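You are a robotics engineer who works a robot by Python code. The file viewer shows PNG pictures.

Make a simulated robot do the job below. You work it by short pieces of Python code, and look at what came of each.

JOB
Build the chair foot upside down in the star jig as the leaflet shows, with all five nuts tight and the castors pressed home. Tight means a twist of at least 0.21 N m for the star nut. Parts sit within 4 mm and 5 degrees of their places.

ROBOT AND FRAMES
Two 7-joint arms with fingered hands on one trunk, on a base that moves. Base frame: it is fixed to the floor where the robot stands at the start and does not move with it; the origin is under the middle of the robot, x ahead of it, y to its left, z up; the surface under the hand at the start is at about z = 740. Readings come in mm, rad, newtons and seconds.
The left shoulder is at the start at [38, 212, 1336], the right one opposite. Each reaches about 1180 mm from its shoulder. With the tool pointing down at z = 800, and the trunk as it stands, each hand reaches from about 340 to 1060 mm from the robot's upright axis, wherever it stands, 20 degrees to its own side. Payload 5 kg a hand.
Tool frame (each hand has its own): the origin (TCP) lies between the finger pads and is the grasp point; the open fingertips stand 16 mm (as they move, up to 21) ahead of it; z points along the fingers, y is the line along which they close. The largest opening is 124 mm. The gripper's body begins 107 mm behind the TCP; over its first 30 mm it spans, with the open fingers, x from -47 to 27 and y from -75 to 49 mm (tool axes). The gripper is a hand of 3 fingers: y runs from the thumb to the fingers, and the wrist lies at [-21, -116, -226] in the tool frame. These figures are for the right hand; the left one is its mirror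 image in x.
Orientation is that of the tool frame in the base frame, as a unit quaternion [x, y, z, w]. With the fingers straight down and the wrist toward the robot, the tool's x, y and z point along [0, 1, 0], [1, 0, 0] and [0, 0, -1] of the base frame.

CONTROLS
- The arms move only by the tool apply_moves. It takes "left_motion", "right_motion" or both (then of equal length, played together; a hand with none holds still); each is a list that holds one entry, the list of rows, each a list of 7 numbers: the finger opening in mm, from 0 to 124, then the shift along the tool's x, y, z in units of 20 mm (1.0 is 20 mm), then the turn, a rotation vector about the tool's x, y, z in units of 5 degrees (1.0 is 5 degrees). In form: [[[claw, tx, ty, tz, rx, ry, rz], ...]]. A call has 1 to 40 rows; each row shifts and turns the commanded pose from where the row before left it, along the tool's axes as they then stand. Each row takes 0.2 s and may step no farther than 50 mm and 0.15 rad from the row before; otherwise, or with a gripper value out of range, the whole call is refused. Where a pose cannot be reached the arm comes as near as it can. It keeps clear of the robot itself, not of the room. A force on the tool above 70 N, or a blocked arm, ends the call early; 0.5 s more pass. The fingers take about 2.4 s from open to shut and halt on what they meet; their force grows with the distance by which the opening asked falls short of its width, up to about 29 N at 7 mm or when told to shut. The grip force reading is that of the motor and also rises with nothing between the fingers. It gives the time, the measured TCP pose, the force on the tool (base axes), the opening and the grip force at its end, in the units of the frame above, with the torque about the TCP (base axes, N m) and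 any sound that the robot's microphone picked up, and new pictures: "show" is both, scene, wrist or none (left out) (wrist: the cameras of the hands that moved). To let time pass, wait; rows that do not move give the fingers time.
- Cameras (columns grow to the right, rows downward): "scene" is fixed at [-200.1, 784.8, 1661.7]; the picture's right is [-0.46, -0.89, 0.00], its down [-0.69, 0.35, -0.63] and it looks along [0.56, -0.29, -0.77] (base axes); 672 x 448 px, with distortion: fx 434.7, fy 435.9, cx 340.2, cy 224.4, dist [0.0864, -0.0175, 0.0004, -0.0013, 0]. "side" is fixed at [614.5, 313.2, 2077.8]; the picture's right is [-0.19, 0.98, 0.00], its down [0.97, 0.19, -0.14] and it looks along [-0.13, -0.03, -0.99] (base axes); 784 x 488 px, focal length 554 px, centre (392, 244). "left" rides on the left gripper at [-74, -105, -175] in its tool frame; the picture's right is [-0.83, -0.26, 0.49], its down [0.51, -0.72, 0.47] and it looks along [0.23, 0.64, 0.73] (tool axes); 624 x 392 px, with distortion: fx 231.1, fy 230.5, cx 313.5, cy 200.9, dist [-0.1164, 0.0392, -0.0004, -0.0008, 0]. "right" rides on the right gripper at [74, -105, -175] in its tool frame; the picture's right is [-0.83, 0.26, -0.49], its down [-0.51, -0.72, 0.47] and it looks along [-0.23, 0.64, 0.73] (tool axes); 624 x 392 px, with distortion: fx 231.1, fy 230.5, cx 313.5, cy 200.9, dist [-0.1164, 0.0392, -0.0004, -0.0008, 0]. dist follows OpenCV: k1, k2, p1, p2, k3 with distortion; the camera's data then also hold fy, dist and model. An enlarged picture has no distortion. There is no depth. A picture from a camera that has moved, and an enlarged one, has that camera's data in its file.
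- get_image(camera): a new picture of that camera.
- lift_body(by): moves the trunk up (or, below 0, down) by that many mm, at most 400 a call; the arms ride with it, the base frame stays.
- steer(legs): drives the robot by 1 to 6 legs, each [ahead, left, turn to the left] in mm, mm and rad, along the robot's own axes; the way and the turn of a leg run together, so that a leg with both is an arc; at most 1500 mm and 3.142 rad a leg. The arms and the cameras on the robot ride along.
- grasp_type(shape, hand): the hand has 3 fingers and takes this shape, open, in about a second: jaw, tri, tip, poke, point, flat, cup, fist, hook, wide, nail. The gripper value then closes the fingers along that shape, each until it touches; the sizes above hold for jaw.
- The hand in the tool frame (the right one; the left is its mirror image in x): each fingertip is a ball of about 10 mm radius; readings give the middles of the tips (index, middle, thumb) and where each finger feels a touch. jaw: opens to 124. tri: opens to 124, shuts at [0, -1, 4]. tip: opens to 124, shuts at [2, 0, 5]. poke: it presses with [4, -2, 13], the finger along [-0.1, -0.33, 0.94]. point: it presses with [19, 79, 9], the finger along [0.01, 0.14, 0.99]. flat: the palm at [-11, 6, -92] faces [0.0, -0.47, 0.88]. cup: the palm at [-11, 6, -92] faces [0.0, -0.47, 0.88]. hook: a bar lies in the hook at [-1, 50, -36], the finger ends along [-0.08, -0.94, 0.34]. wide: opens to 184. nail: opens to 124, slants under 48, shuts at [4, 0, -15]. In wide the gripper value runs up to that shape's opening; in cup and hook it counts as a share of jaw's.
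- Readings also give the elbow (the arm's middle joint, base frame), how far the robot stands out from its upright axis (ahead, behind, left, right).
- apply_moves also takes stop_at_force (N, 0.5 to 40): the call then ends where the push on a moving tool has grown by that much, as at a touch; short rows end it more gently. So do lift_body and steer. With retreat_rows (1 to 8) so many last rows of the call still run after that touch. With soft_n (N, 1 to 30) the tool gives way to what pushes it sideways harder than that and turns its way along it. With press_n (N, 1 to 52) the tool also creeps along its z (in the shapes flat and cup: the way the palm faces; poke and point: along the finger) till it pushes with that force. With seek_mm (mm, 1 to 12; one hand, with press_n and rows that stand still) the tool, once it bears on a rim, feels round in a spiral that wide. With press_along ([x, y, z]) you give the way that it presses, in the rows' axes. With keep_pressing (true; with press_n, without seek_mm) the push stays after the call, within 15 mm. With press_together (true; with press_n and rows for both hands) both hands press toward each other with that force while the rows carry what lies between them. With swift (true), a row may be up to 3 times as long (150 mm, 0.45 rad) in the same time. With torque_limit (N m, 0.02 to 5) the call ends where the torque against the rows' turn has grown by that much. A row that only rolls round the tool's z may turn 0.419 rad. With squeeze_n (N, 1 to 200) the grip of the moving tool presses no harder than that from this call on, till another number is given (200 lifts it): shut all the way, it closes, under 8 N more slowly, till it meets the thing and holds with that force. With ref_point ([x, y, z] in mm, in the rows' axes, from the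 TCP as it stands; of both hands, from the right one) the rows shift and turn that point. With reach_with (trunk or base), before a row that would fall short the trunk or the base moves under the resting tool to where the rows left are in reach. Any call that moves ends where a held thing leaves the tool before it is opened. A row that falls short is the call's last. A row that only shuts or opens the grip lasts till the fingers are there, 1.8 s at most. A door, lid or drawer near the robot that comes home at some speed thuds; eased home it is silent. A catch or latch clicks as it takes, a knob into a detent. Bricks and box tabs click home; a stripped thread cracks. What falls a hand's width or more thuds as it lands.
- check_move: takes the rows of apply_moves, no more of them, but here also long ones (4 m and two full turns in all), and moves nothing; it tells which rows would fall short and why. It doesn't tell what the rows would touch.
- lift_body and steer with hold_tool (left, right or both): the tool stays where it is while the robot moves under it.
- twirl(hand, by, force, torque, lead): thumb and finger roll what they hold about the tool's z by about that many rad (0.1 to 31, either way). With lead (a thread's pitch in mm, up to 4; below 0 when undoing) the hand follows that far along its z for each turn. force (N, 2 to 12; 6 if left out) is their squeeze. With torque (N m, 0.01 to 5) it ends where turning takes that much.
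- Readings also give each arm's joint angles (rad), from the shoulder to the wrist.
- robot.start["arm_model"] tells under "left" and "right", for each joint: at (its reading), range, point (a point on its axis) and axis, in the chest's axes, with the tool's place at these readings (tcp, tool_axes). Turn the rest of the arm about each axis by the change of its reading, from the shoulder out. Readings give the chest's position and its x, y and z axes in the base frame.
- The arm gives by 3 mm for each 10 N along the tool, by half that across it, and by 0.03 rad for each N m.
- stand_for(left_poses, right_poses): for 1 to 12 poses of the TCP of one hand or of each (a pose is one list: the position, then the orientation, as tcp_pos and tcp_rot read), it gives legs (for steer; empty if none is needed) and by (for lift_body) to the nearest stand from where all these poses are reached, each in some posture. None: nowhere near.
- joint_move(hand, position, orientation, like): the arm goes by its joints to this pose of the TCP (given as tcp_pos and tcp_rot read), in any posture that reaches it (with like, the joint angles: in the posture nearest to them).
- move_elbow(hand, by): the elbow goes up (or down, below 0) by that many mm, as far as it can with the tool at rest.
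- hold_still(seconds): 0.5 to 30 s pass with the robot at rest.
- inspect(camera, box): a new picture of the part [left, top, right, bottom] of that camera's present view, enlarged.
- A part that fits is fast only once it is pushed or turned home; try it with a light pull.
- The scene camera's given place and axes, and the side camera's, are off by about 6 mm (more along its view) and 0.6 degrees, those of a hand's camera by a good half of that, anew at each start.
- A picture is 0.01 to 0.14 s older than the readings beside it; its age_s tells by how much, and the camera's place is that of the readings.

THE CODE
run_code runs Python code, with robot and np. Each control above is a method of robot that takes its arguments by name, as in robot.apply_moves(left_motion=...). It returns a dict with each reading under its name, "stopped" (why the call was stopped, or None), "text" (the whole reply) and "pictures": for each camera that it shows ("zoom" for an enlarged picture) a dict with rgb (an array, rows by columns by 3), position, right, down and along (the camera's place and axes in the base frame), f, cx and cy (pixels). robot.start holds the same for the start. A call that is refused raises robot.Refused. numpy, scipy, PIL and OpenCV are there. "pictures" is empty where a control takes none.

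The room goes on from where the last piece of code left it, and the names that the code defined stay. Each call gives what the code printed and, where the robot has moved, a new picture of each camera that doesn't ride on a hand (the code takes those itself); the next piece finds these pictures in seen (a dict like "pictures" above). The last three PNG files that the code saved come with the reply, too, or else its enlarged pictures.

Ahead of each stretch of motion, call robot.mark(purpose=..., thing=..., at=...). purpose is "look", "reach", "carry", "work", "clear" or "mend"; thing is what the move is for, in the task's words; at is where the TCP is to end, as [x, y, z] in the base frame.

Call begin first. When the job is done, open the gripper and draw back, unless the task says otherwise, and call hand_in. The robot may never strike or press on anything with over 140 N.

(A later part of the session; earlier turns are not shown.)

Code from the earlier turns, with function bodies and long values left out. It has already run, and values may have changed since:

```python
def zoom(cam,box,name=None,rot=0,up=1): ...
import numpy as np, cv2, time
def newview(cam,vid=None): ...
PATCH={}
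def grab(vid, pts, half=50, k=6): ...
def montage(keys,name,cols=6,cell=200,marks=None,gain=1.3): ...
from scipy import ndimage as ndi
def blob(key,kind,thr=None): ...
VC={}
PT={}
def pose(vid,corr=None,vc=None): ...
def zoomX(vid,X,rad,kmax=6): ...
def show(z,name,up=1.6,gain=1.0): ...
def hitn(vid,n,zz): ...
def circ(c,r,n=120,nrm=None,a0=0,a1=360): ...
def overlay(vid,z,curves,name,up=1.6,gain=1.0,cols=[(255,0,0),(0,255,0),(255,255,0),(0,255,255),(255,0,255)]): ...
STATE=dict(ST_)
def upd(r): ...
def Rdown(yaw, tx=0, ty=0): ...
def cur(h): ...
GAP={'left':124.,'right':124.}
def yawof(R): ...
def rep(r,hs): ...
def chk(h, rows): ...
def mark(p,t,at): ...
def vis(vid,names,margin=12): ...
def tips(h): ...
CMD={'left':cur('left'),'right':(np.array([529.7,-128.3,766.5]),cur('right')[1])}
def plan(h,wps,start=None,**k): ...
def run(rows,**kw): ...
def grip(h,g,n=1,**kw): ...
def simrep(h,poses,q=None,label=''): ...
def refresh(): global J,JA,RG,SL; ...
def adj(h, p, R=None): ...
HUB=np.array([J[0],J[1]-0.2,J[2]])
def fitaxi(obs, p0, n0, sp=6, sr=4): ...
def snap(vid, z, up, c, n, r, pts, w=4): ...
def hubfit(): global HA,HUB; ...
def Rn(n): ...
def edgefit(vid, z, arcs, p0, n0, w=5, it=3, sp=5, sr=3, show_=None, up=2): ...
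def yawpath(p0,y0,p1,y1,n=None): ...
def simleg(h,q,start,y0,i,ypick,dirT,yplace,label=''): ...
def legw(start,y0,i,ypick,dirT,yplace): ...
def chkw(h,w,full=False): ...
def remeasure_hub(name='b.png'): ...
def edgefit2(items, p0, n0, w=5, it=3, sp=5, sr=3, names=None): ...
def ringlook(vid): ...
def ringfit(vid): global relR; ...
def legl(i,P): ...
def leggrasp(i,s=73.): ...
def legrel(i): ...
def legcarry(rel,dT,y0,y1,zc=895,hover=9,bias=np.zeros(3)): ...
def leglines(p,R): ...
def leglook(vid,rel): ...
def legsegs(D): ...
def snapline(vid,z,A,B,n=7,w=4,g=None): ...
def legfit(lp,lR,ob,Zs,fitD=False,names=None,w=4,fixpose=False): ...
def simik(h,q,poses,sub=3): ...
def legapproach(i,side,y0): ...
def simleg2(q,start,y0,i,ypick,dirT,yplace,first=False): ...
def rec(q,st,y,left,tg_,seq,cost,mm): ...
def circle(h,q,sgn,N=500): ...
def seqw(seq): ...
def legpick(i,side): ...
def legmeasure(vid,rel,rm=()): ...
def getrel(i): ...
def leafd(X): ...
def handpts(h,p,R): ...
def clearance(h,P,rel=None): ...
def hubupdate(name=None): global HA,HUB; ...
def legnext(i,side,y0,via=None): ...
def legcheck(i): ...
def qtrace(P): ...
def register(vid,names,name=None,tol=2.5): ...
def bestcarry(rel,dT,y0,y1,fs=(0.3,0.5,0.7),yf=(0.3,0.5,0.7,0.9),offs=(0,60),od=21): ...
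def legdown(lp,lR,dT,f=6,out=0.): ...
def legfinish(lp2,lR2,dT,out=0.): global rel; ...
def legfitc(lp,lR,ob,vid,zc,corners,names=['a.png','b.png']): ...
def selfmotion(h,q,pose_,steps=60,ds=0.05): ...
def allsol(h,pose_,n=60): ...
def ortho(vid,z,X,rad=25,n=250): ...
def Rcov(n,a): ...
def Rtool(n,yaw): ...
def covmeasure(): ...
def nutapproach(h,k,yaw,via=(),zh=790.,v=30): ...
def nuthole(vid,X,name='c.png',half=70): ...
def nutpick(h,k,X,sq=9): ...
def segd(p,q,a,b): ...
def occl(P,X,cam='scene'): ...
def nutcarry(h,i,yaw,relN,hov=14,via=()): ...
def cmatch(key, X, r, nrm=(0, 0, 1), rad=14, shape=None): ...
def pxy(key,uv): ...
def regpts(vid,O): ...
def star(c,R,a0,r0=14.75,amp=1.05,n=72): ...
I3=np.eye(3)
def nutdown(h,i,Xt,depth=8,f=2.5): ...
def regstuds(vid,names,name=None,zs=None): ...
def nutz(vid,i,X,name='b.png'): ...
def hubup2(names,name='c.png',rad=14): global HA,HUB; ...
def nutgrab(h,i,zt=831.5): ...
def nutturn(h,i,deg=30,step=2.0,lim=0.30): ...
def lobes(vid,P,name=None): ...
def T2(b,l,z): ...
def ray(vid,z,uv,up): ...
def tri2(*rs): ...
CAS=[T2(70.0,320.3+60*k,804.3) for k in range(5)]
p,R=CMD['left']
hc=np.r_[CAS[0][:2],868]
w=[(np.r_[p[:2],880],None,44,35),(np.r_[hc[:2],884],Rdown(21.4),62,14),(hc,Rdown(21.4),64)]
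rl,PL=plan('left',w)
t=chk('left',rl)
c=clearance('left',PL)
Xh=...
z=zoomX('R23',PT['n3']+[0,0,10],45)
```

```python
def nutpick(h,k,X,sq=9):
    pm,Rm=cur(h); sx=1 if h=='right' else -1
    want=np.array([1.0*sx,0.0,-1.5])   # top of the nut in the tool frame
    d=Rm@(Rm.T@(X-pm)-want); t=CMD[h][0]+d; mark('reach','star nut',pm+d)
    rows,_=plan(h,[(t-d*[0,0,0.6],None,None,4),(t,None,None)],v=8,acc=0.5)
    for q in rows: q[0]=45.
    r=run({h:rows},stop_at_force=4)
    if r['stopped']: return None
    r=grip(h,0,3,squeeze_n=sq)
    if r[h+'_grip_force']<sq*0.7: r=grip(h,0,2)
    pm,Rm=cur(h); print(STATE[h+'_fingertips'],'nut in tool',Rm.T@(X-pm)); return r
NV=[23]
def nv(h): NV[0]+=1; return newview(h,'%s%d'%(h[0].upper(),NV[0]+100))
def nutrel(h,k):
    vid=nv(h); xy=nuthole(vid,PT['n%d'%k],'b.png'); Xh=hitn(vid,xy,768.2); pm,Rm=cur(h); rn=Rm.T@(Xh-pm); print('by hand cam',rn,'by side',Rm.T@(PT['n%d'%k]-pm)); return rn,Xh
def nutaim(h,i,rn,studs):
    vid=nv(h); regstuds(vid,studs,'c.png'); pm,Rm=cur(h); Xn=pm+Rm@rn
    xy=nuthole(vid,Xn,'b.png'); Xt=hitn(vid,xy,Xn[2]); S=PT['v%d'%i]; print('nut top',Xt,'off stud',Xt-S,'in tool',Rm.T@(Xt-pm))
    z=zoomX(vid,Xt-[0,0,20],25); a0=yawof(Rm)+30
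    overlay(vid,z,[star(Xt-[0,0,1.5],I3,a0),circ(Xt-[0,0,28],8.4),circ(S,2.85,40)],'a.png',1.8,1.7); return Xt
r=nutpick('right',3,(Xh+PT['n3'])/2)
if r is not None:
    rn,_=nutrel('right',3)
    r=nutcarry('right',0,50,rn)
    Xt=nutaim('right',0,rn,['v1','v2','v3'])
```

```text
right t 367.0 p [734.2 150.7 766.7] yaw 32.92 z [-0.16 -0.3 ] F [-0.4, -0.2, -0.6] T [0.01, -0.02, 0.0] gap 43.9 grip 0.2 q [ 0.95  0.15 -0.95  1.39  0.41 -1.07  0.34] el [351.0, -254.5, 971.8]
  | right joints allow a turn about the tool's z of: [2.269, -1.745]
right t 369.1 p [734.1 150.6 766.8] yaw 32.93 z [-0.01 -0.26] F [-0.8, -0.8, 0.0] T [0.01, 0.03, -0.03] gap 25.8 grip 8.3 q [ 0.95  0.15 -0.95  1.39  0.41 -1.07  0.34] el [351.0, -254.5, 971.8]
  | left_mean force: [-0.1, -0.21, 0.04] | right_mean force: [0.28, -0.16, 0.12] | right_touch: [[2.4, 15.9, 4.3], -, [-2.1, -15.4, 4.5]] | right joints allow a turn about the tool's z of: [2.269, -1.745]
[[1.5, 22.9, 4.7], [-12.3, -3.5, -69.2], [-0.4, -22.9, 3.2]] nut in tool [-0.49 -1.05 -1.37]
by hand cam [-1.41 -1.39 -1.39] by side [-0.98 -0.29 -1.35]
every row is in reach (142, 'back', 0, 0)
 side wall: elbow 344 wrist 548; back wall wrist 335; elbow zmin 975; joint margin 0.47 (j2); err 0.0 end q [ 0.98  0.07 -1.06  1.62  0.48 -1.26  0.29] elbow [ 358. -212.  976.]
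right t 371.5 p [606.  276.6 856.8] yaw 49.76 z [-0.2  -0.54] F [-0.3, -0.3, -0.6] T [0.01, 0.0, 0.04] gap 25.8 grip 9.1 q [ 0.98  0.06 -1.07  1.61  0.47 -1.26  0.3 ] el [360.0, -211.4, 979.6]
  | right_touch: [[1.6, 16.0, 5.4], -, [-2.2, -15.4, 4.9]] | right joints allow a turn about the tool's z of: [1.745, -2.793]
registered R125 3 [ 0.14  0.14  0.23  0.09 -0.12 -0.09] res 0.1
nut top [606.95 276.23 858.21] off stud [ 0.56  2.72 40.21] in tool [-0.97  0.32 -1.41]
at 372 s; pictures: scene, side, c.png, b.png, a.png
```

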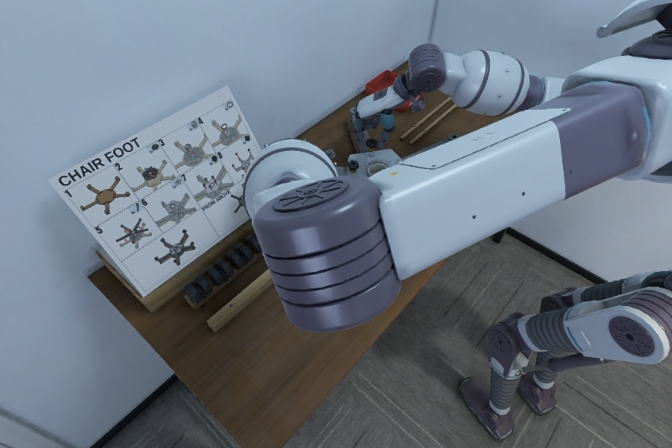

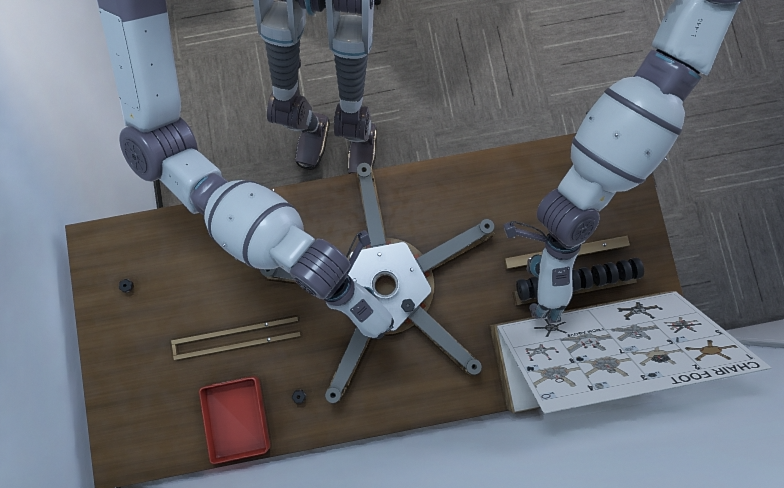

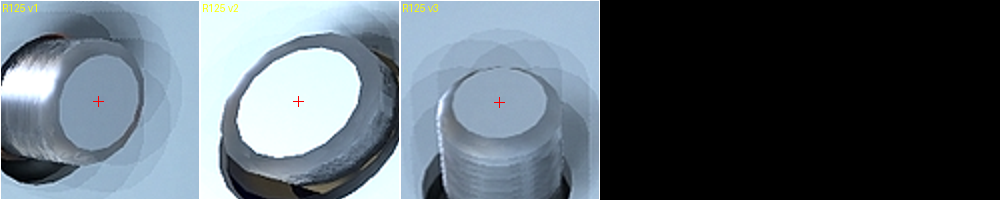

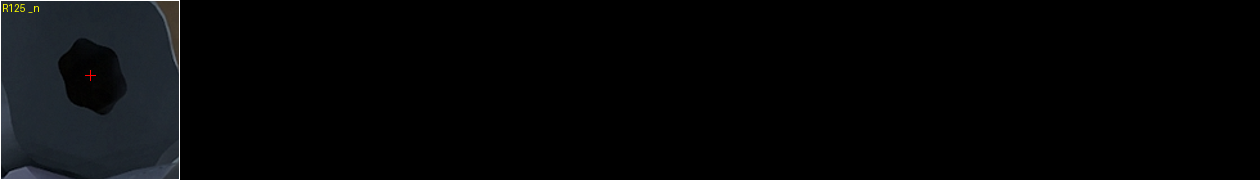

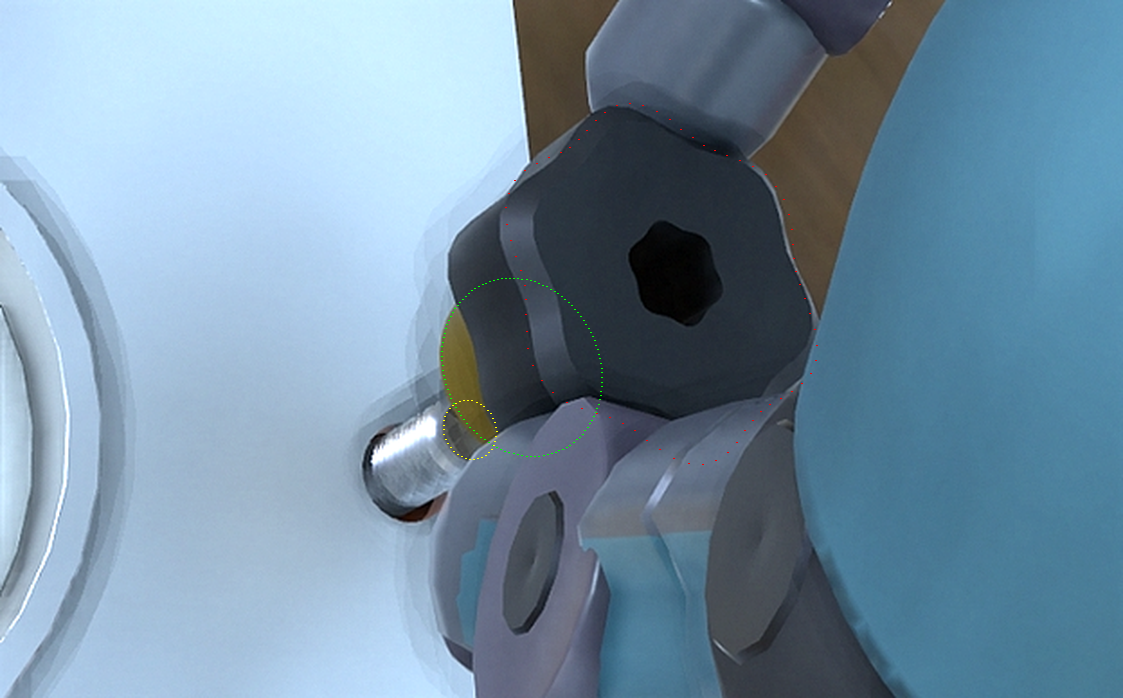

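```python
r,X=nutdown('right',0,Xt,depth=12)
vid=nv('right'); regstuds(vid,['v1','v2','v3']); P=nutz(vid,0,X); pm,Rm=cur('right'); print('in tool',Rm.T@(P-pm))
z=zoomX(vid,P-[0,0,20],25); overlay(vid,z,[star(P-[0,0,1.5],I3,80),circ(P-[0,0,28],8.4)],'a.png',1.8,1.7)
```

```text
right t 372.4 p [605.1 274.4 847.7] yaw 49.76 z [-0.27 -0.39] F [0.1, 1.0, -0.4] T [0.0, -0.01, 0.01] gap 25.8 grip 9.4 q [ 0.97  0.07 -1.07  1.61  0.47 -1.25  0.29] el [355.6, -214.1, 974.5]
  | right_touch: [[2.0, 15.6, 5.6], -, [-1.9, -14.6, 4.3]] | right joints allow a turn about the tool's z of: [1.745, -3.142]
left over [ 0.34 -0.51  0.  ] bottom z 821.1070605604631
STOPPED: stopped in row 8 (right hand): the force on the tool changed by as much as was asked; the commanded pose now lies on the row's line, as far along as the tool got
right t 374.4 p [603.8 274.1 837.2] yaw 49.76 z [-0.2  -0.54] F [0.3, 2.4, -1.6] T [-0.02, 0.04, -0.04] gap 25.9 grip 8.8 q [ 0.96  0.07 -1.07  1.6   0.46 -1.23  0.29] el [349.9, -211.6, 970.3]
  | right_touch: [[3.5, 16.1, 5.1], -, [-0.1, -13.0, 2.5]] | right joints allow a turn about the tool's z of: [1.745, -2.793] | stopped in row 8 (right hand): the force on the tool changed by as much as was asked; the commanded pose now lies on the row's line, as far along as the tool got
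nut top [604.75 273.73 838.61] bottom z 810.6091459029532 offset [-1.64  0.22]
registered R126 3 [-0.37  0.9  -1.22  0.52  0.49  0.29] res 0.3
nut top z 836.03, sideways -0.01
in tool [-2.35  1.25  1.17]
at 374 s; pictures: scene, side, b.png, a.png
```

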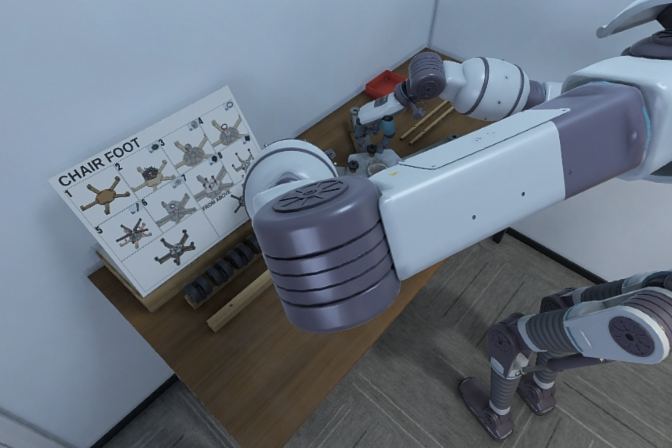

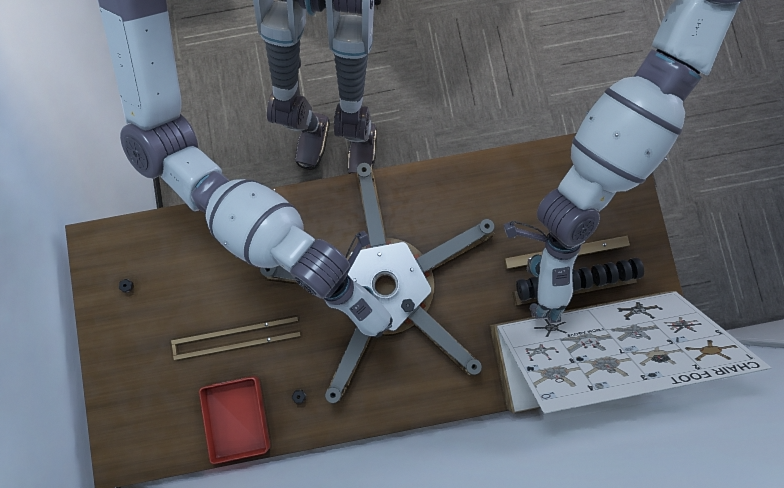

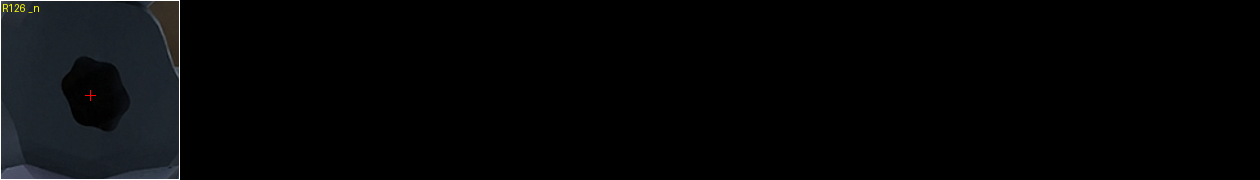

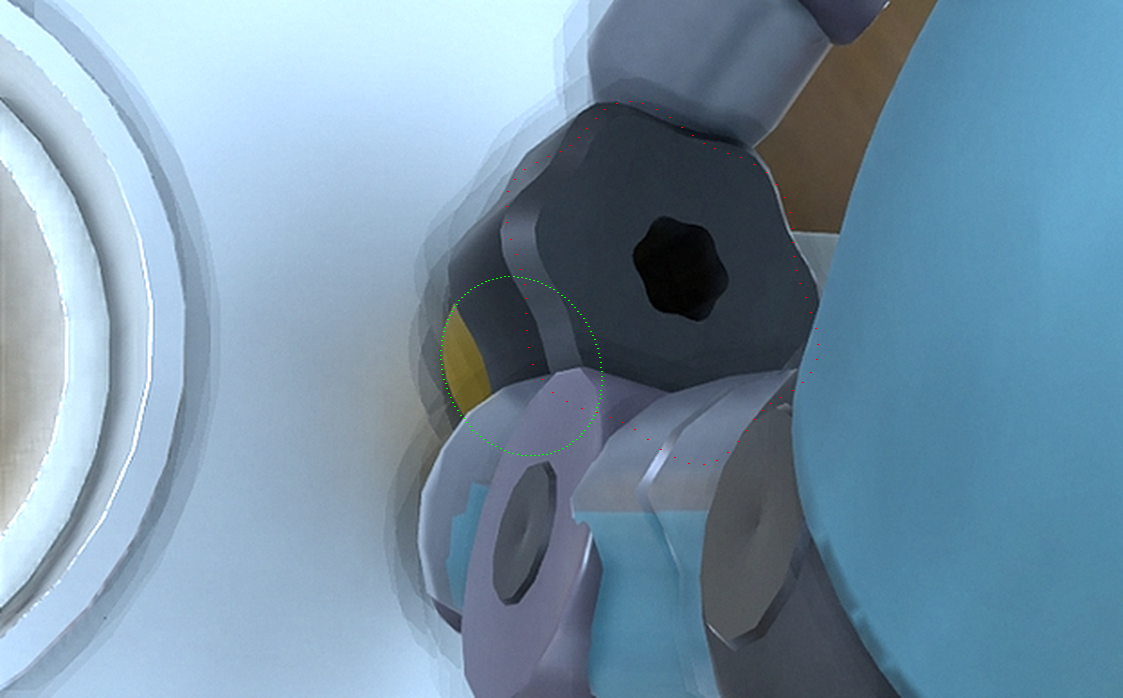

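```python
def nutspin(h,i,P,by=26,tq=0.08,force=8,recentre=True):
    pm,Rm=cur(h); loc=Rm.T@(P-pm)-np.array([0.3,0.3,-1.0]); mark('work','star nut',pm+Rm@loc-[0,0,4])
    if recentre and np.linalg.norm(loc)>1.2: r=run({h:[[34,0,0,0,0,0,0],[34,*(loc/20),0,0,0]]})
    r=upd(robot.twirl(hand=h,by=by,force=force,torque=tq,lead=1.25)); rep(r,[h]); CMD[h]=cur(h); GAP[h]=r[h+'_finger_gap']; print(STATE[h+'_fingertips']); return r
r=nutspin('right',0,P,by=13)
newview('side'); hubup2(['v2','v3'])
vid=nv('right'); regstuds(vid,['v1','v2','v3']); P=nutz(vid,0,np.r_[PT['v0'][:2],833.5]); pm,Rm=cur('right'); print('in tool',Rm.T@(P-pm))
show(zoomX(vid,P-[0,0,20],25),'a.png',1.8,1.7)
```

```text
right t 376.1 p [606.9 272.2 834.4] yaw 49.76 z [-0.27 -0.39] F [0.1, 0.4, 0.7] T [-0.01, 0.0, 0.01] gap 33.2 grip 0.1 q [ 0.96  0.07 -1.07  1.59  0.46 -1.23  0.28] el [351.6, -215.5, 973.7]
  | right joints allow a turn about the tool's z of: [1.745, -2.618]
right t 412.5 p [607.8 272.2 832.5] yaw 49.76 z [-0.16 -0.43] F [-0.6, -0.3, 0.0] T [-0.02, 0.01, 0.02] gap 25.8 grip 0.2 q [ 0.96  0.07 -1.07  1.59  0.46 -1.22  0.28] el [349.9, -212.2, 969.9]
  | left_mean force: [0.05, 0.02, 0.03] | right_mean force: [1.32, 0.63, 0.24] | fingers rolled: 12.968 | strokes: 17
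[[9.4, 24.6, 6.2], [-11.8, -4.8, -60.5], [-7.5, -24.5, 3.9]]
hub [538.54 291.12  57.31] res 0.02 was [538.62 291.17 752.  ] 57.39550739022835
registered R127 3 [ 0.85  2.4   3.25  0.45 -0.9   0.64] res 6.6
nut top z 831.87, sideways 0.14
in tool [ 1.79 -0.17  0.63]
at 413 s; pictures: scene, side, c.png, b.png, a.png
```

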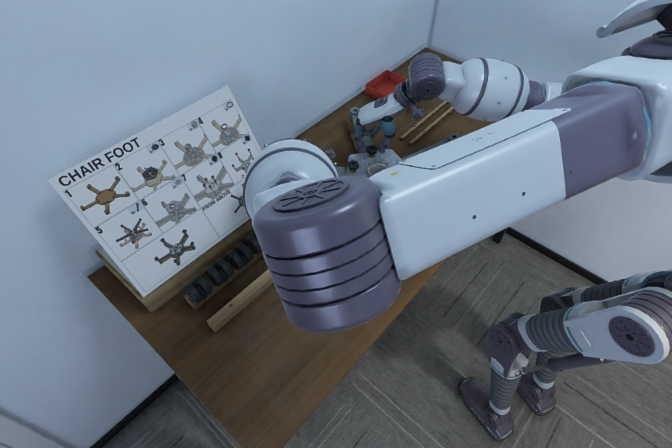

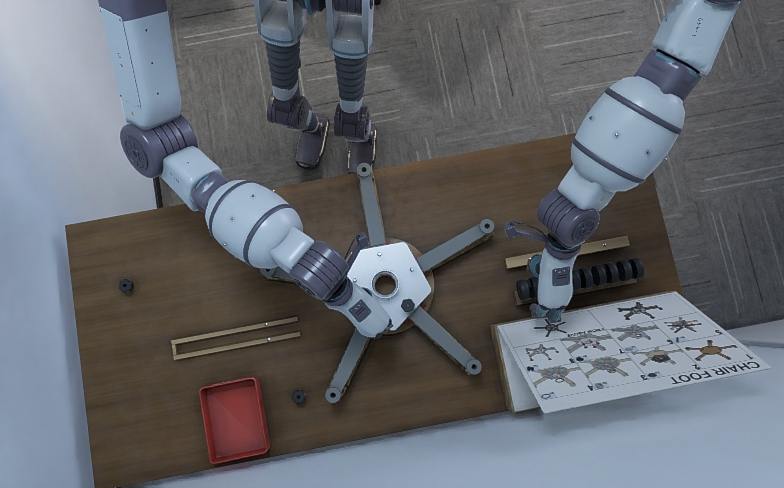

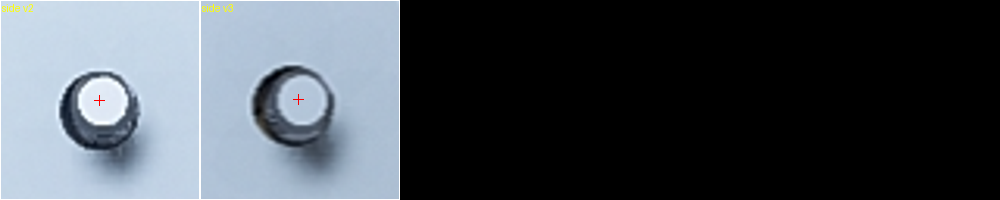

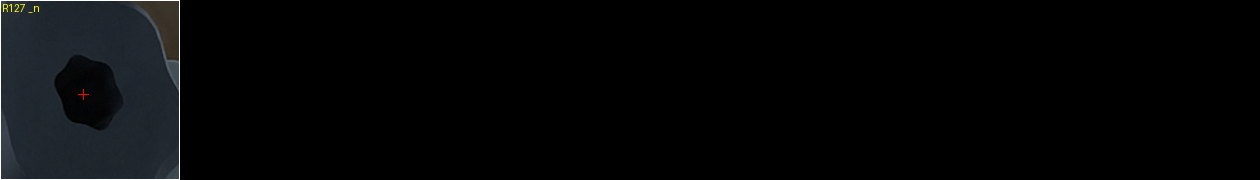

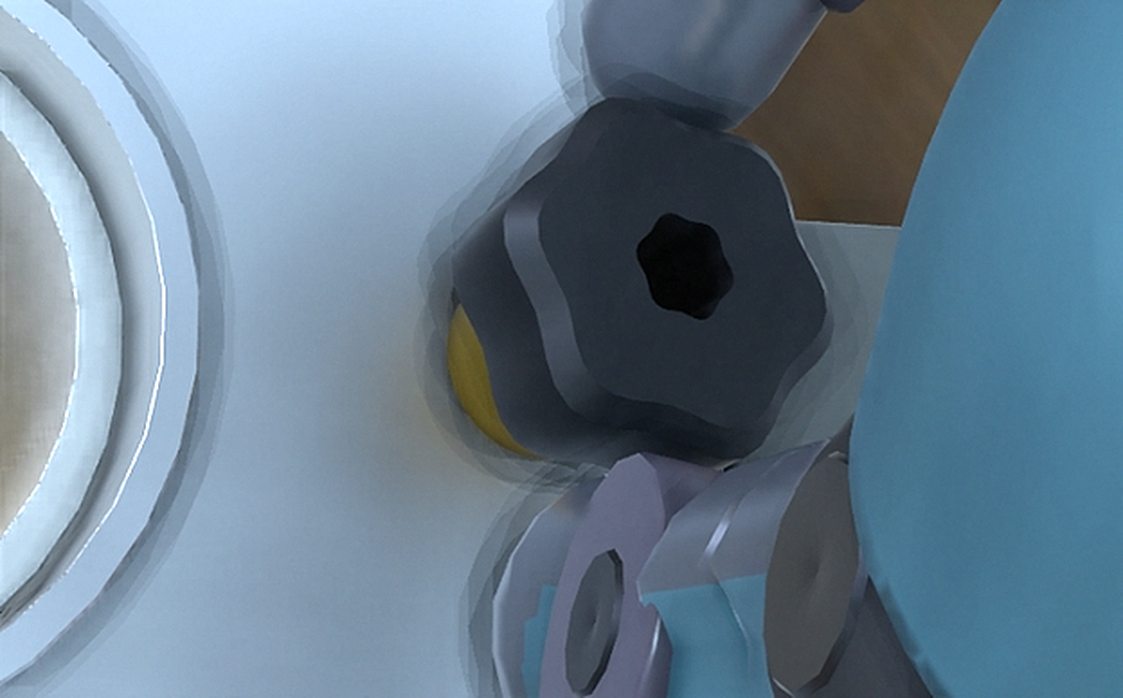

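```python
def regstuds(vid,names,name=None,rad=16):
    VC.pop(vid,None); K=grab(vid,vis(vid,names),half=60); M={k:cmatch(k,PT[k[1]],2.85,rad=rad) for k in K}
    if name: montage(K,name,cols=5,cell=200,marks={k:v[0] for k,v in M.items()})
    regpts(vid,[(PT[k[1]],pxy(k,M[k][0])) for k in K])
regstuds(vid,['v1','v2','v3'],'c.png'); P=nutz(vid,0,np.r_[PT['v0'][:2],832]); print('in tool',Rm.T@(P-pm),'lobes',lobes(vid,P))
```

```text
registered R127 3 [ 1.29  1.92  0.73  0.65 -1.17  0.69] res 0.6
nut top z 832.61, sideways -0.13
in tool [ 2.01 -0.02 -0.11] lobes -28.894799350550965
at 413 s; pictures: c.png, b.png
```

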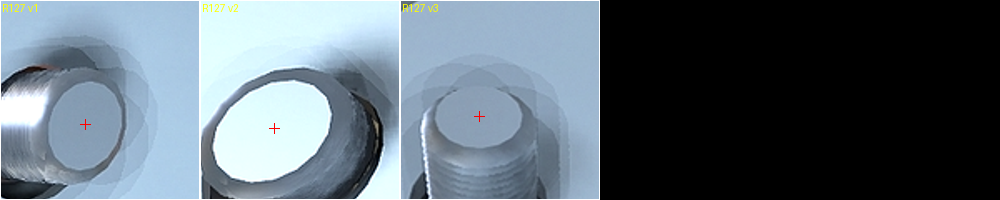

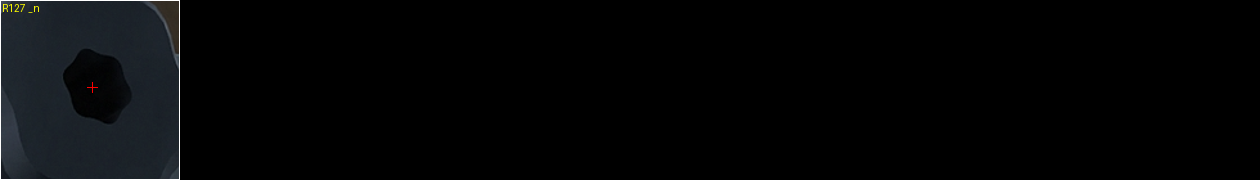

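```python
r=nutspin('right',0,P,by=6.5,recentre=False)
vid=nv('right'); regstuds(vid,['v1','v2','v3'],'c.png'); P=nutz(vid,0,np.r_[PT['v0'][:2],832]); pm,Rm=cur('right'); print('in tool',Rm.T@(P-pm),'lobes',lobes(vid,P))
show(zoomX(vid,P-[0,0,20],25),'a.png',1.8,1.7)
```

```text
STOPPED: the twist at the wrist rose to the torque asked for
right t 435.1 p [607.2 271.8 830.8] yaw 49.76 z [-0.16 -0.43] F [0.1, 1.2, -0.2] T [0.03, 0.0, 0.0] gap 22.2 grip 0.2 q [ 0.96  0.07 -1.07  1.59  0.46 -1.22  0.28] el [350.1, -213.8, 973.0]
  | left_mean force: [0.11, 0.05, -0.13] | right_mean force: [0.42, -0.23, 0.28] | fingers rolled: 6.493 | strokes: 10 | stopped: the twist at the wrist rose to the torque asked for
[[11.0, 24.8, 6.3], [-12.9, -2.7, -55.7], [-8.8, -25.4, 4.6]]
registered R128 3 [-0.67  0.31 -0.67  0.48  0.44 -0.38] res 0.3
nut top z 830.63, sideways 0.11
in tool [1.61 0.54 0.16] lobes 0.013405077692251537
at 435 s; pictures: scene, side, c.png, b.png, a.png
```

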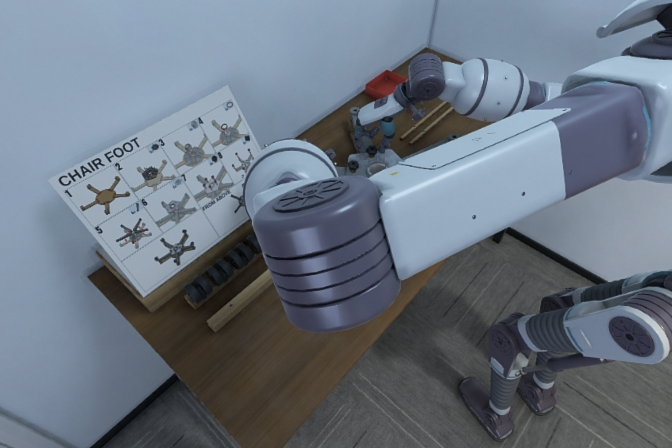

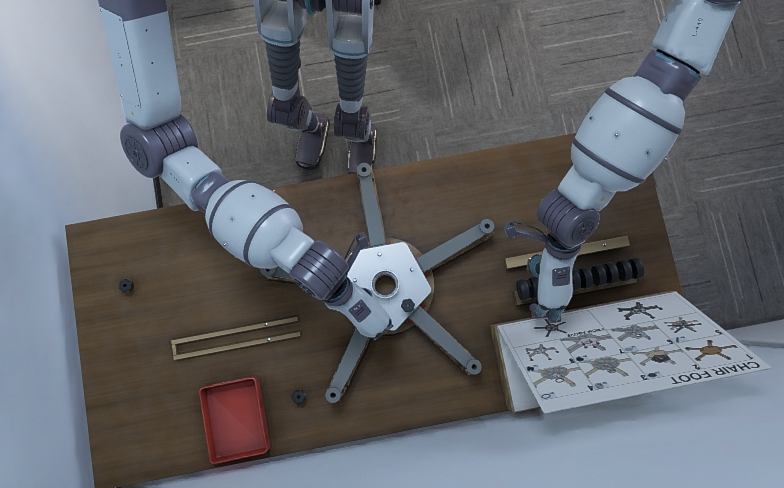

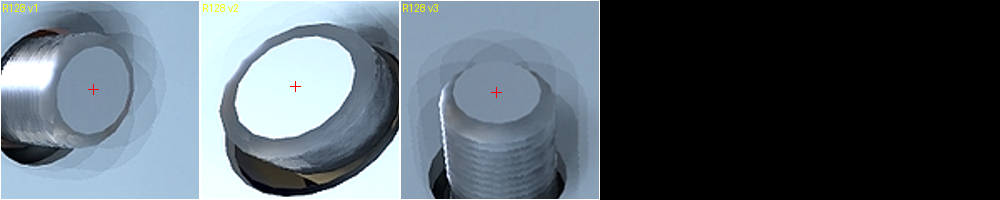

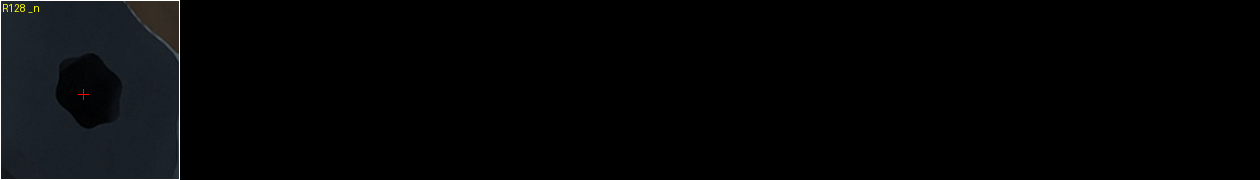

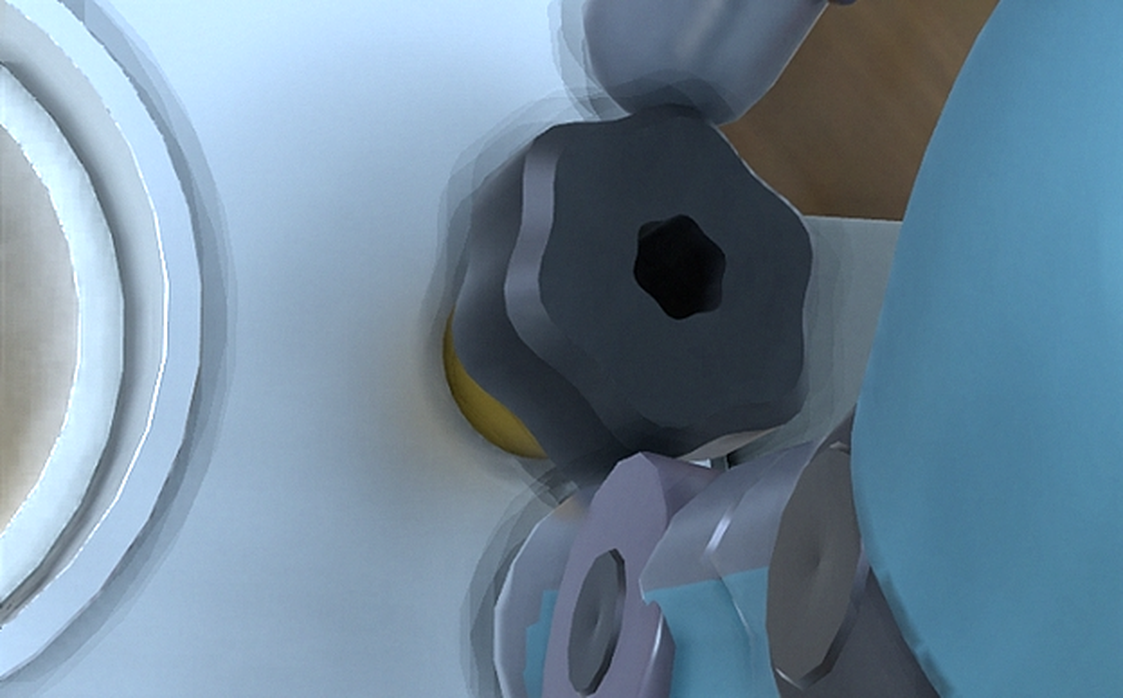

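```python
def nuthole(vid,X,name='c.png',half=70):
    PT['_n']=X; K=grab(vid,vis(vid,['_n']),half=half); PT.pop('_n'); k=K[0]
    a=cv2.GaussianBlur(PATCH[k]['im'].astype(np.float32).mean(2),(0,0),0.8); H=a.shape[0]; yy,xx=np.mgrid[:H,:H]
    uv=blob(k,'hole'); uv=np.array([H/2,H/2]) if uv is None else uv
    best=None; R,C=pose(vid)
    for a0 in range(0,60,6):
        u,s=cmatch(k,X,0,rad=1,shape=star(X,I3,a0,4.35,0.3)) if False else (None,None); break
    rr=np.hypot(xx-uv[0],yy-uv[1]); sc=PATCH[k]['f']/np.linalg.norm(X-C)
    ref=np.median(a[(rr>6.2*sc)&(rr<8*sc)]); lo=np.percentile(a[rr<3*sc],10); m=(a<lo+0.72*(ref-lo))&(rr<6.3*sc)
    m=ndi.binary_opening(m,iterations=2); h=cv2.convexHull(np.c_[xx[m],yy[m]].astype(np.float32)); M=cv2.moments(h); uv=np.array([M['m10']/M['m00'],M['m01']/M['m00']])
    montage(K,name,cols=7,cell=180,marks={k:uv},gain=2.0); return pxy(k,uv)
P=nutz(vid,0,np.r_[PT['v0'][:2],832])
def nutnext(h,k,yaw,via=(),zh=792.,zc=874):
    p,R=CMD[h]; mark('clear','star nut',p+[0,0,40]); r=grip(h,44,1)
    sx=1 if h=='right' else -1; Rg=Rdown(yaw); N=np.r_[PT['n%d'%k][:2],0]; tg=N-Rg@np.array([1.0*sx,0,0])
    w=[(np.r_[p[:2],zc],None,44,32)]+list(via)+[(tg+[0,0,zc],Rg,44,55),(tg+[0,0,zh],Rg,44)]
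    rl,PL=plan(h,w,v=40); t=chk(h,rl); c=clearance(h,PL); print(t,c); simrep(h,PL)
    if 'every' not in t or c[0]<15: return None
    mark('reach','star nut',tg+[0,0,766.5]); r=run({h:rl}); print(STATE[h+'_fingertips'])
    if r['stopped']: return None
    rn,Xh=nutrel(h,k); return Xh
Xh=nutnext('right',4,16)
show(zoomX('side',HUB+[0,0,70],110),'a.png',1.6,1.0)
```

```text
nut top z 831.83, sideways 0.02
right t 436.0 p [607.2 271.9 830.9] yaw 49.76 z [-0.27 -0.39] F [1.1, -0.5, -0.1] T [-0.01, 0.01, 0.01] gap 43.2 grip 0.1 q [ 0.96  0.07 -1.07  1.59  0.46 -1.22  0.28] el [350.1, -213.8, 973.0]
  | left_mean force: [0.31, -0.14, -0.32] | right_mean force: [0.12, 0.02, -0.02] | right joints allow a turn about the tool's z of: [1.745, -2.618]
every row is in reach (60, 'back', 0, 9)
 side wall: elbow 373 wrist 542; back wall wrist 262; elbow zmin 974; joint margin 0.44 (j2); err 0.0 end q [ 1.06  0.04 -0.89  1.15  0.27 -1.09  0.55] elbow [ 389. -202. 1008.]
right t 438.8 p [827.7 143.9 792.8] yaw 16.10 z [-0.02  0.16] F [0.4, -0.5, 0.6] T [-0.01, -0.02, -0.01] gap 43.2 grip 0.1 q [ 1.06  0.03 -0.88  1.14  0.27 -1.09  0.55] el [389.0, -200.7, 1009.6]
  | right joints allow a turn about the tool's z of: [1.396, -1.396]
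[[0.2, 32.0, 5.1], [-12.0, -4.1, -56.2], [0.3, -32.9, 2.5]]
by hand cam [ 1.13 -1.99 24.6 ] by side [ 0.22 -0.99 24.65]
at 439 s; pictures: scene, side, b.png, a.png
```

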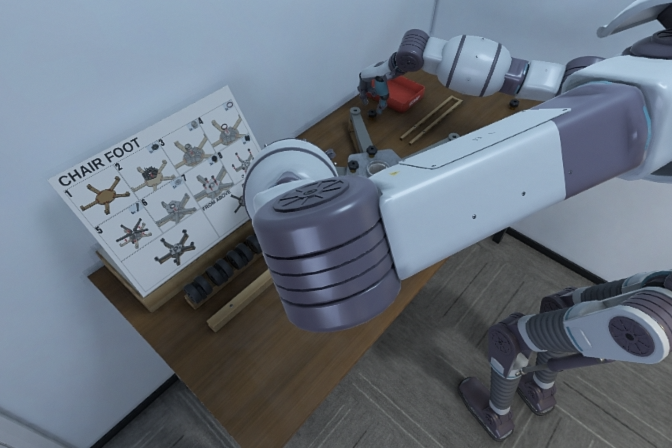

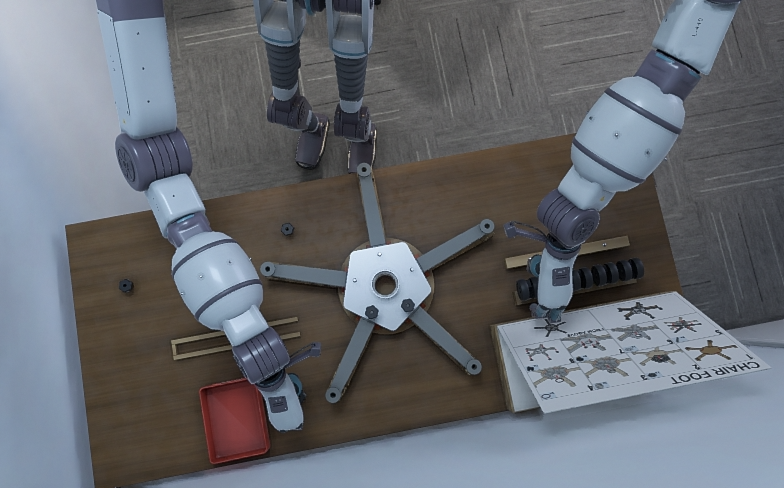

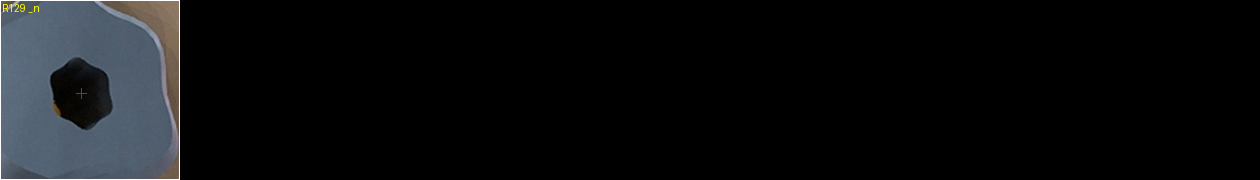

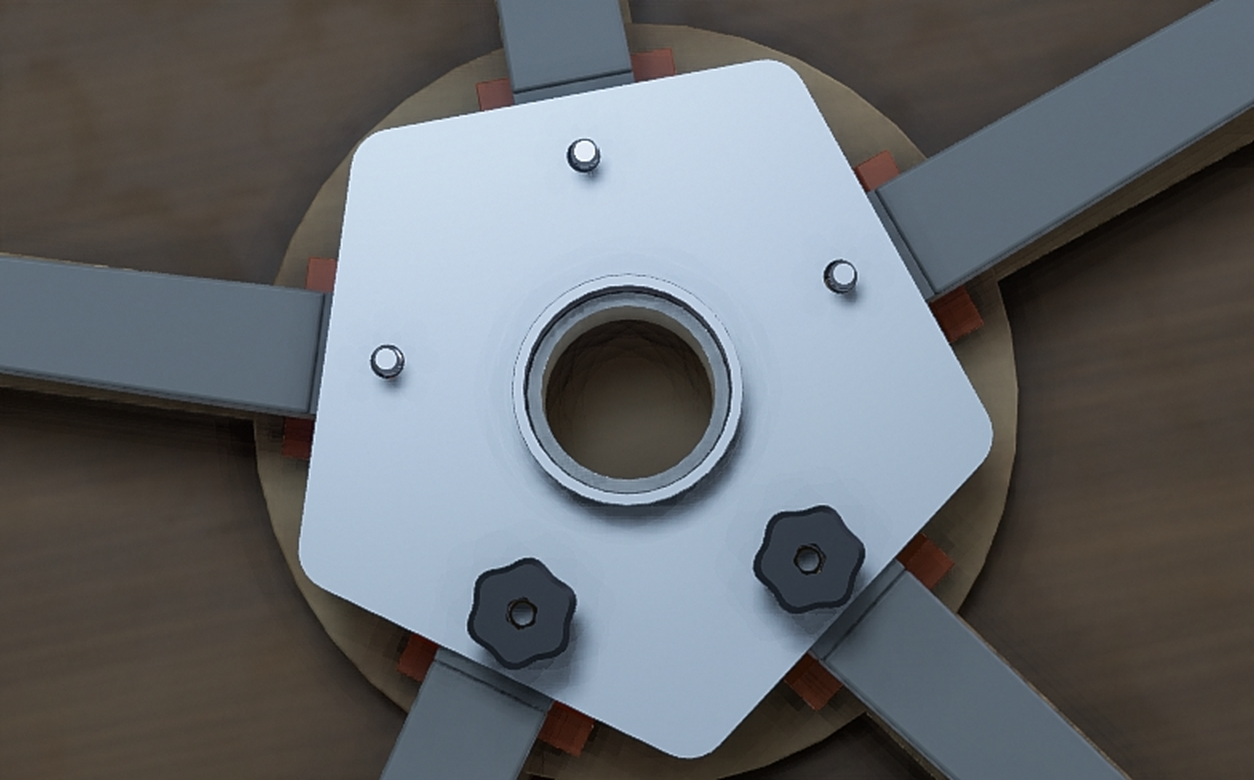

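```python
hubup2(['v1','v2','v3'])
r=nutpick('right',4,(Xh+PT['n4'])/2)
if r is not None:
    rn,_=nutrel('right',4)
    r=nutcarry('right',3,39,rn,hov=19)
    if r is not None and not r['stopped']: Xt=nutaim('right',3,rn,['v1','v2','v3'])
```

```text
hub [538.51 291.16  57.27] res 0.06 was [538.54 291.12 752.  ] 57.3062643397265
right t 440.3 p [825.9 143.8 765.8] yaw 16.10 z [0. 0.] F [-0.2, -0.3, -0.5] T [-0.01, 0.01, -0.03] gap 43.2 grip 0.1 q [ 1.04  0.03 -0.89  1.1   0.26 -1.04  0.55] el [381.5, -195.5, 1003.1]
  | right joints allow a turn about the tool's z of: [1.396, -1.396]
right t 442.2 p [826.  143.7 766. ] yaw 16.10 z [0. 0.] F [0.5, -0.5, -1.3] T [0.03, 0.0, -0.01] gap 28.3 grip 8.9 q [ 1.04  0.03 -0.89  1.1   0.26 -1.04  0.55] el [381.5, -195.5, 1003.1]
  | left_mean force: [0.1, 0.03, 0.05] | right_mean force: [-0.11, 0.21, -0.08] | right_touch: [[-0.4, 15.7, 4.8], -, [1.6, -15.2, 2.8]] | right joints allow a turn about the tool's z of: [1.396, -1.396]
[[2.4, 22.2, 4.9], [-11.5, -4.6, -67.4], [-0.2, -24.2, 3.2]] nut in tool [ 0.47  0.21 -2.18]
by hand cam [-0.44 -1.4  -2.2 ] by side [ 0.01  0.71 -2.15]
every row is in reach (62, 'back', 0, 1)
 side wall: elbow 381 wrist 541; back wall wrist 264; elbow zmin 944; joint margin 0.34 (j2); err 0.0 end q [ 0.86 -0.06 -1.17  1.73  0.16 -1.45  0.61] elbow [ 308. -148.  944.]
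right t 445.7 p [494.  346.6 862.8] yaw 38.92 z [-0.16  0.2 ] F [-0.4, 0.3, -0.5] T [-0.01, -0.01, -0.04] gap 28.2 grip 8.8 q [ 0.96 -0.03 -1.27  1.73  0.24 -1.42  0.73] el [345.1, -164.2, 970.9]
  | right_touch: [[-1.2, 15.7, 4.9], -, [1.8, -16.7, 2.9]] | right joints allow a turn about the tool's z of: [1.222, -2.793]
registered R131 3 [ 0.87  0.93  1.19  1.96 -0.05  0.53] res 4.9
nut top [493.92 346.91 865.  ] off stud [-0.25  1.53 47.  ] in tool [ 0.3   0.13 -2.2 ]
at 446 s; pictures: scene, side, c.png, b.png, a.png
```

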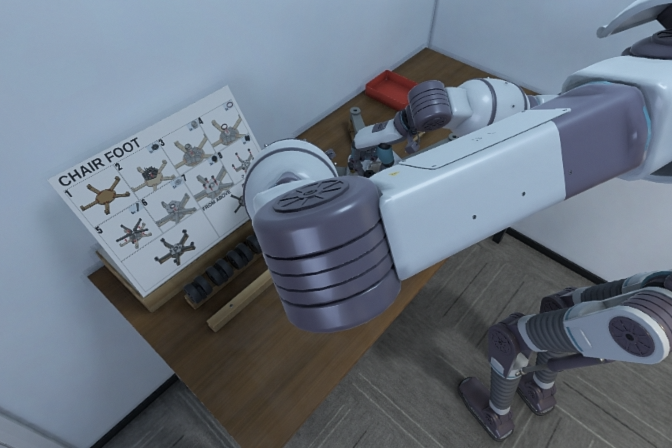

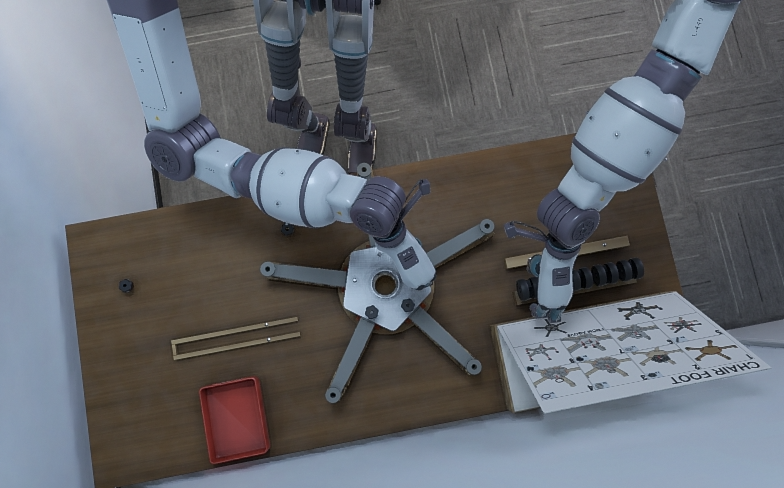

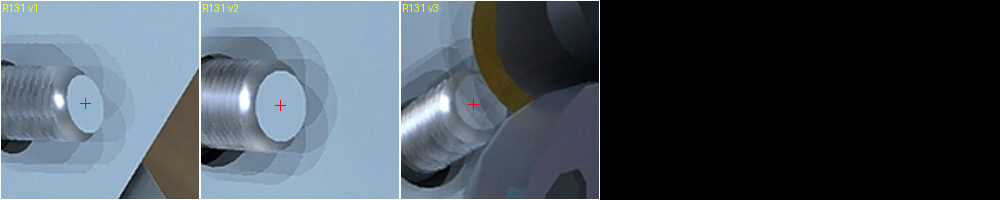

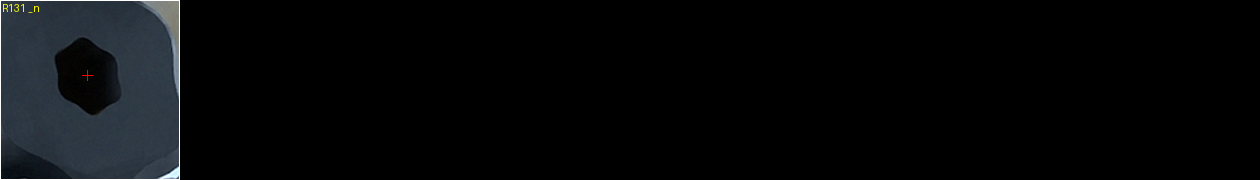

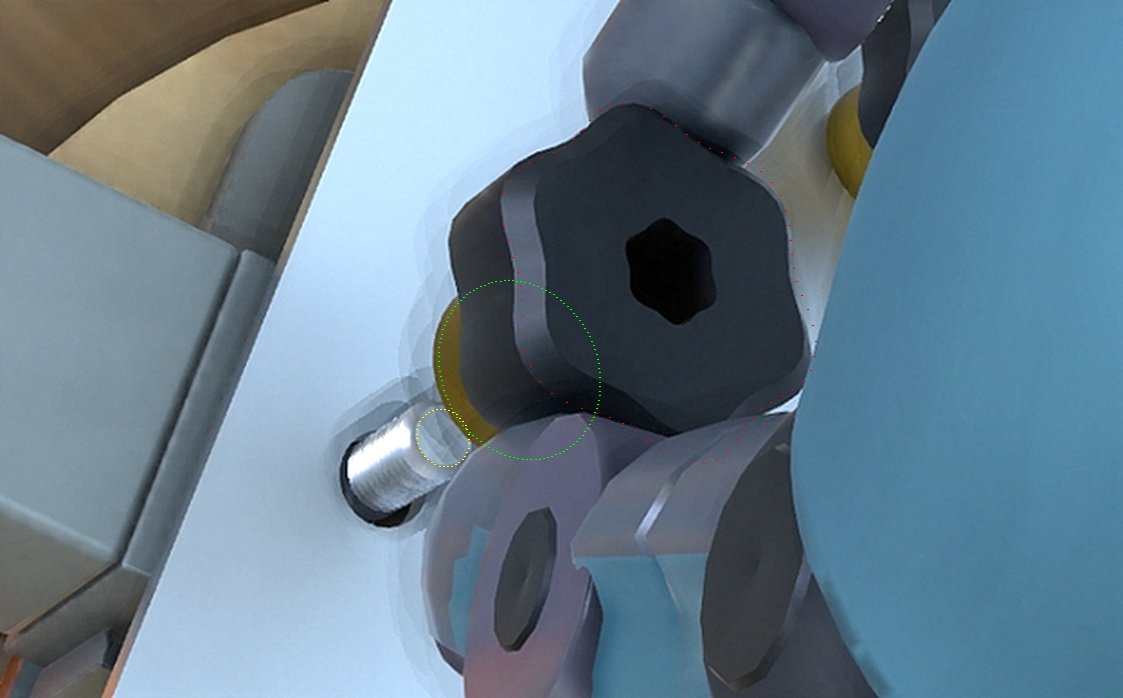

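```python
pm,Rm=cur('right')
r,X=nutdown('right',3,Xt+Rm@[0.3,0,0],depth=12)
vid=nv('right'); regstuds(vid,['v1','v2'],'c.png'); P=nutz(vid,3,X); pm,Rm=cur('right'); print('in tool',Rm.T@(P-pm))
if r['stopped'] and 834.5<P[2]<838.5 and X[2]<840:
    r=nutspin('right',3,P,by=23)
    vid=nv('right'); regstuds(vid,['v1','v2'],'c.png'); P=nutz(vid,3,np.r_[PT['v3'][:2],832]); pm,Rm=cur('right'); print('in tool',Rm.T@(P-pm))
show(zoomX(vid,P-[0,0,20],25),'a.png',1.8,1.7)
```

```text
right t 447.0 p [494.7 344.6 847. ] yaw 38.92 z [-0.16  0.2 ] F [0.4, -0.9, -0.9] T [0.05, -0.01, 0.01] gap 28.2 grip 9.4 q [ 0.95 -0.02 -1.28  1.72  0.23 -1.39  0.73] el [339.3, -170.6, 964.1]
  | right_touch: [[-1.2, 15.9, 4.7], -, [1.5, -15.5, 2.9]] | right joints allow a turn about the tool's z of: [1.222, -2.793]
left over [-0.26  0.24  0.  ] bottom z 821.199242633904
STOPPED: stopped in row 8 (right hand): the force on the tool changed by as much as was asked; the commanded pose now lies on the row's line, as far along as the tool got
right t 449.2 p [494.5 345.1 833.9] yaw 38.97 z [-0.11  0.31] F [0.3, 2.0, -0.1] T [0.01, -0.01, 0.03] gap 28.2 grip 9.2 q [ 0.95 -0.01 -1.29  1.7   0.22 -1.37  0.74] el [341.4, -170.1, 964.1]
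  | right_touch: [[0.1, 15.5, 5.2], -, [2.9, -16.4, 3.0]] | right joints allow a turn about the tool's z of: [1.222, -2.793] | stopped in row 8 (right hand): the force on the tool changed by as much as was asked; the commanded pose now lies on the row's line, as far along as the tool got
nut top [494.23 345.64 836.1 ] bottom z 808.099980059303 offset [0.06 0.26]
registered R132 2 [ 1.62 -0.63  1.76 -0.42 -0.88  1.2 ] res 0.9
nut top z 836.70, sideways -0.04
in tool [ 0.48 -0.05 -2.79]
right t 450.4 p [495.2 343.3 836.6] yaw 38.92 z [-0.21  0.36] F [1.0, 0.6, -0.2] T [-0.02, 0.01, 0.02] gap 32.5 grip 0.1 q [ 0.95 -0.01 -1.29  1.71  0.23 -1.37  0.74] el [343.0, -171.7, 966.9]
  | right joints allow a turn about the tool's z of: [1.222, -2.793]
STOPPED: the twist at the wrist rose to the torque asked for
right t 504.0 p [496.  343.4 833.5] yaw 39.07 z [0.35 0.21] F [0.1, 0.0, -0.4] T [0.0, -0.02, 0.02] gap 35.8 grip 0.1 q [ 0.94 -0.01 -1.3   1.7   0.22 -1.36  0.74] el [339.5, -173.5, 962.3]
  | left_mean force: [0.07, -0.02, -0.08] | right_mean force: [0.65, 0.24, 0.07] | fingers rolled: 19.059 | strokes: 26 | stopped: the twist at the wrist rose to the torque asked for
[[2.3, 28.2, 4.9], [-13.1, -4.1, -61.8], [0.6, -28.4, 3.9]]
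registered R133 2 [ 0.21  0.94  0.83  1.53 -0.12  2.07] res 1.1
nut top z 831.28, sideways -0.33
in tool [ 2.97 -0.    2.22]
at 504 s; pictures: scene, side, c.png, b.png, a.png
```

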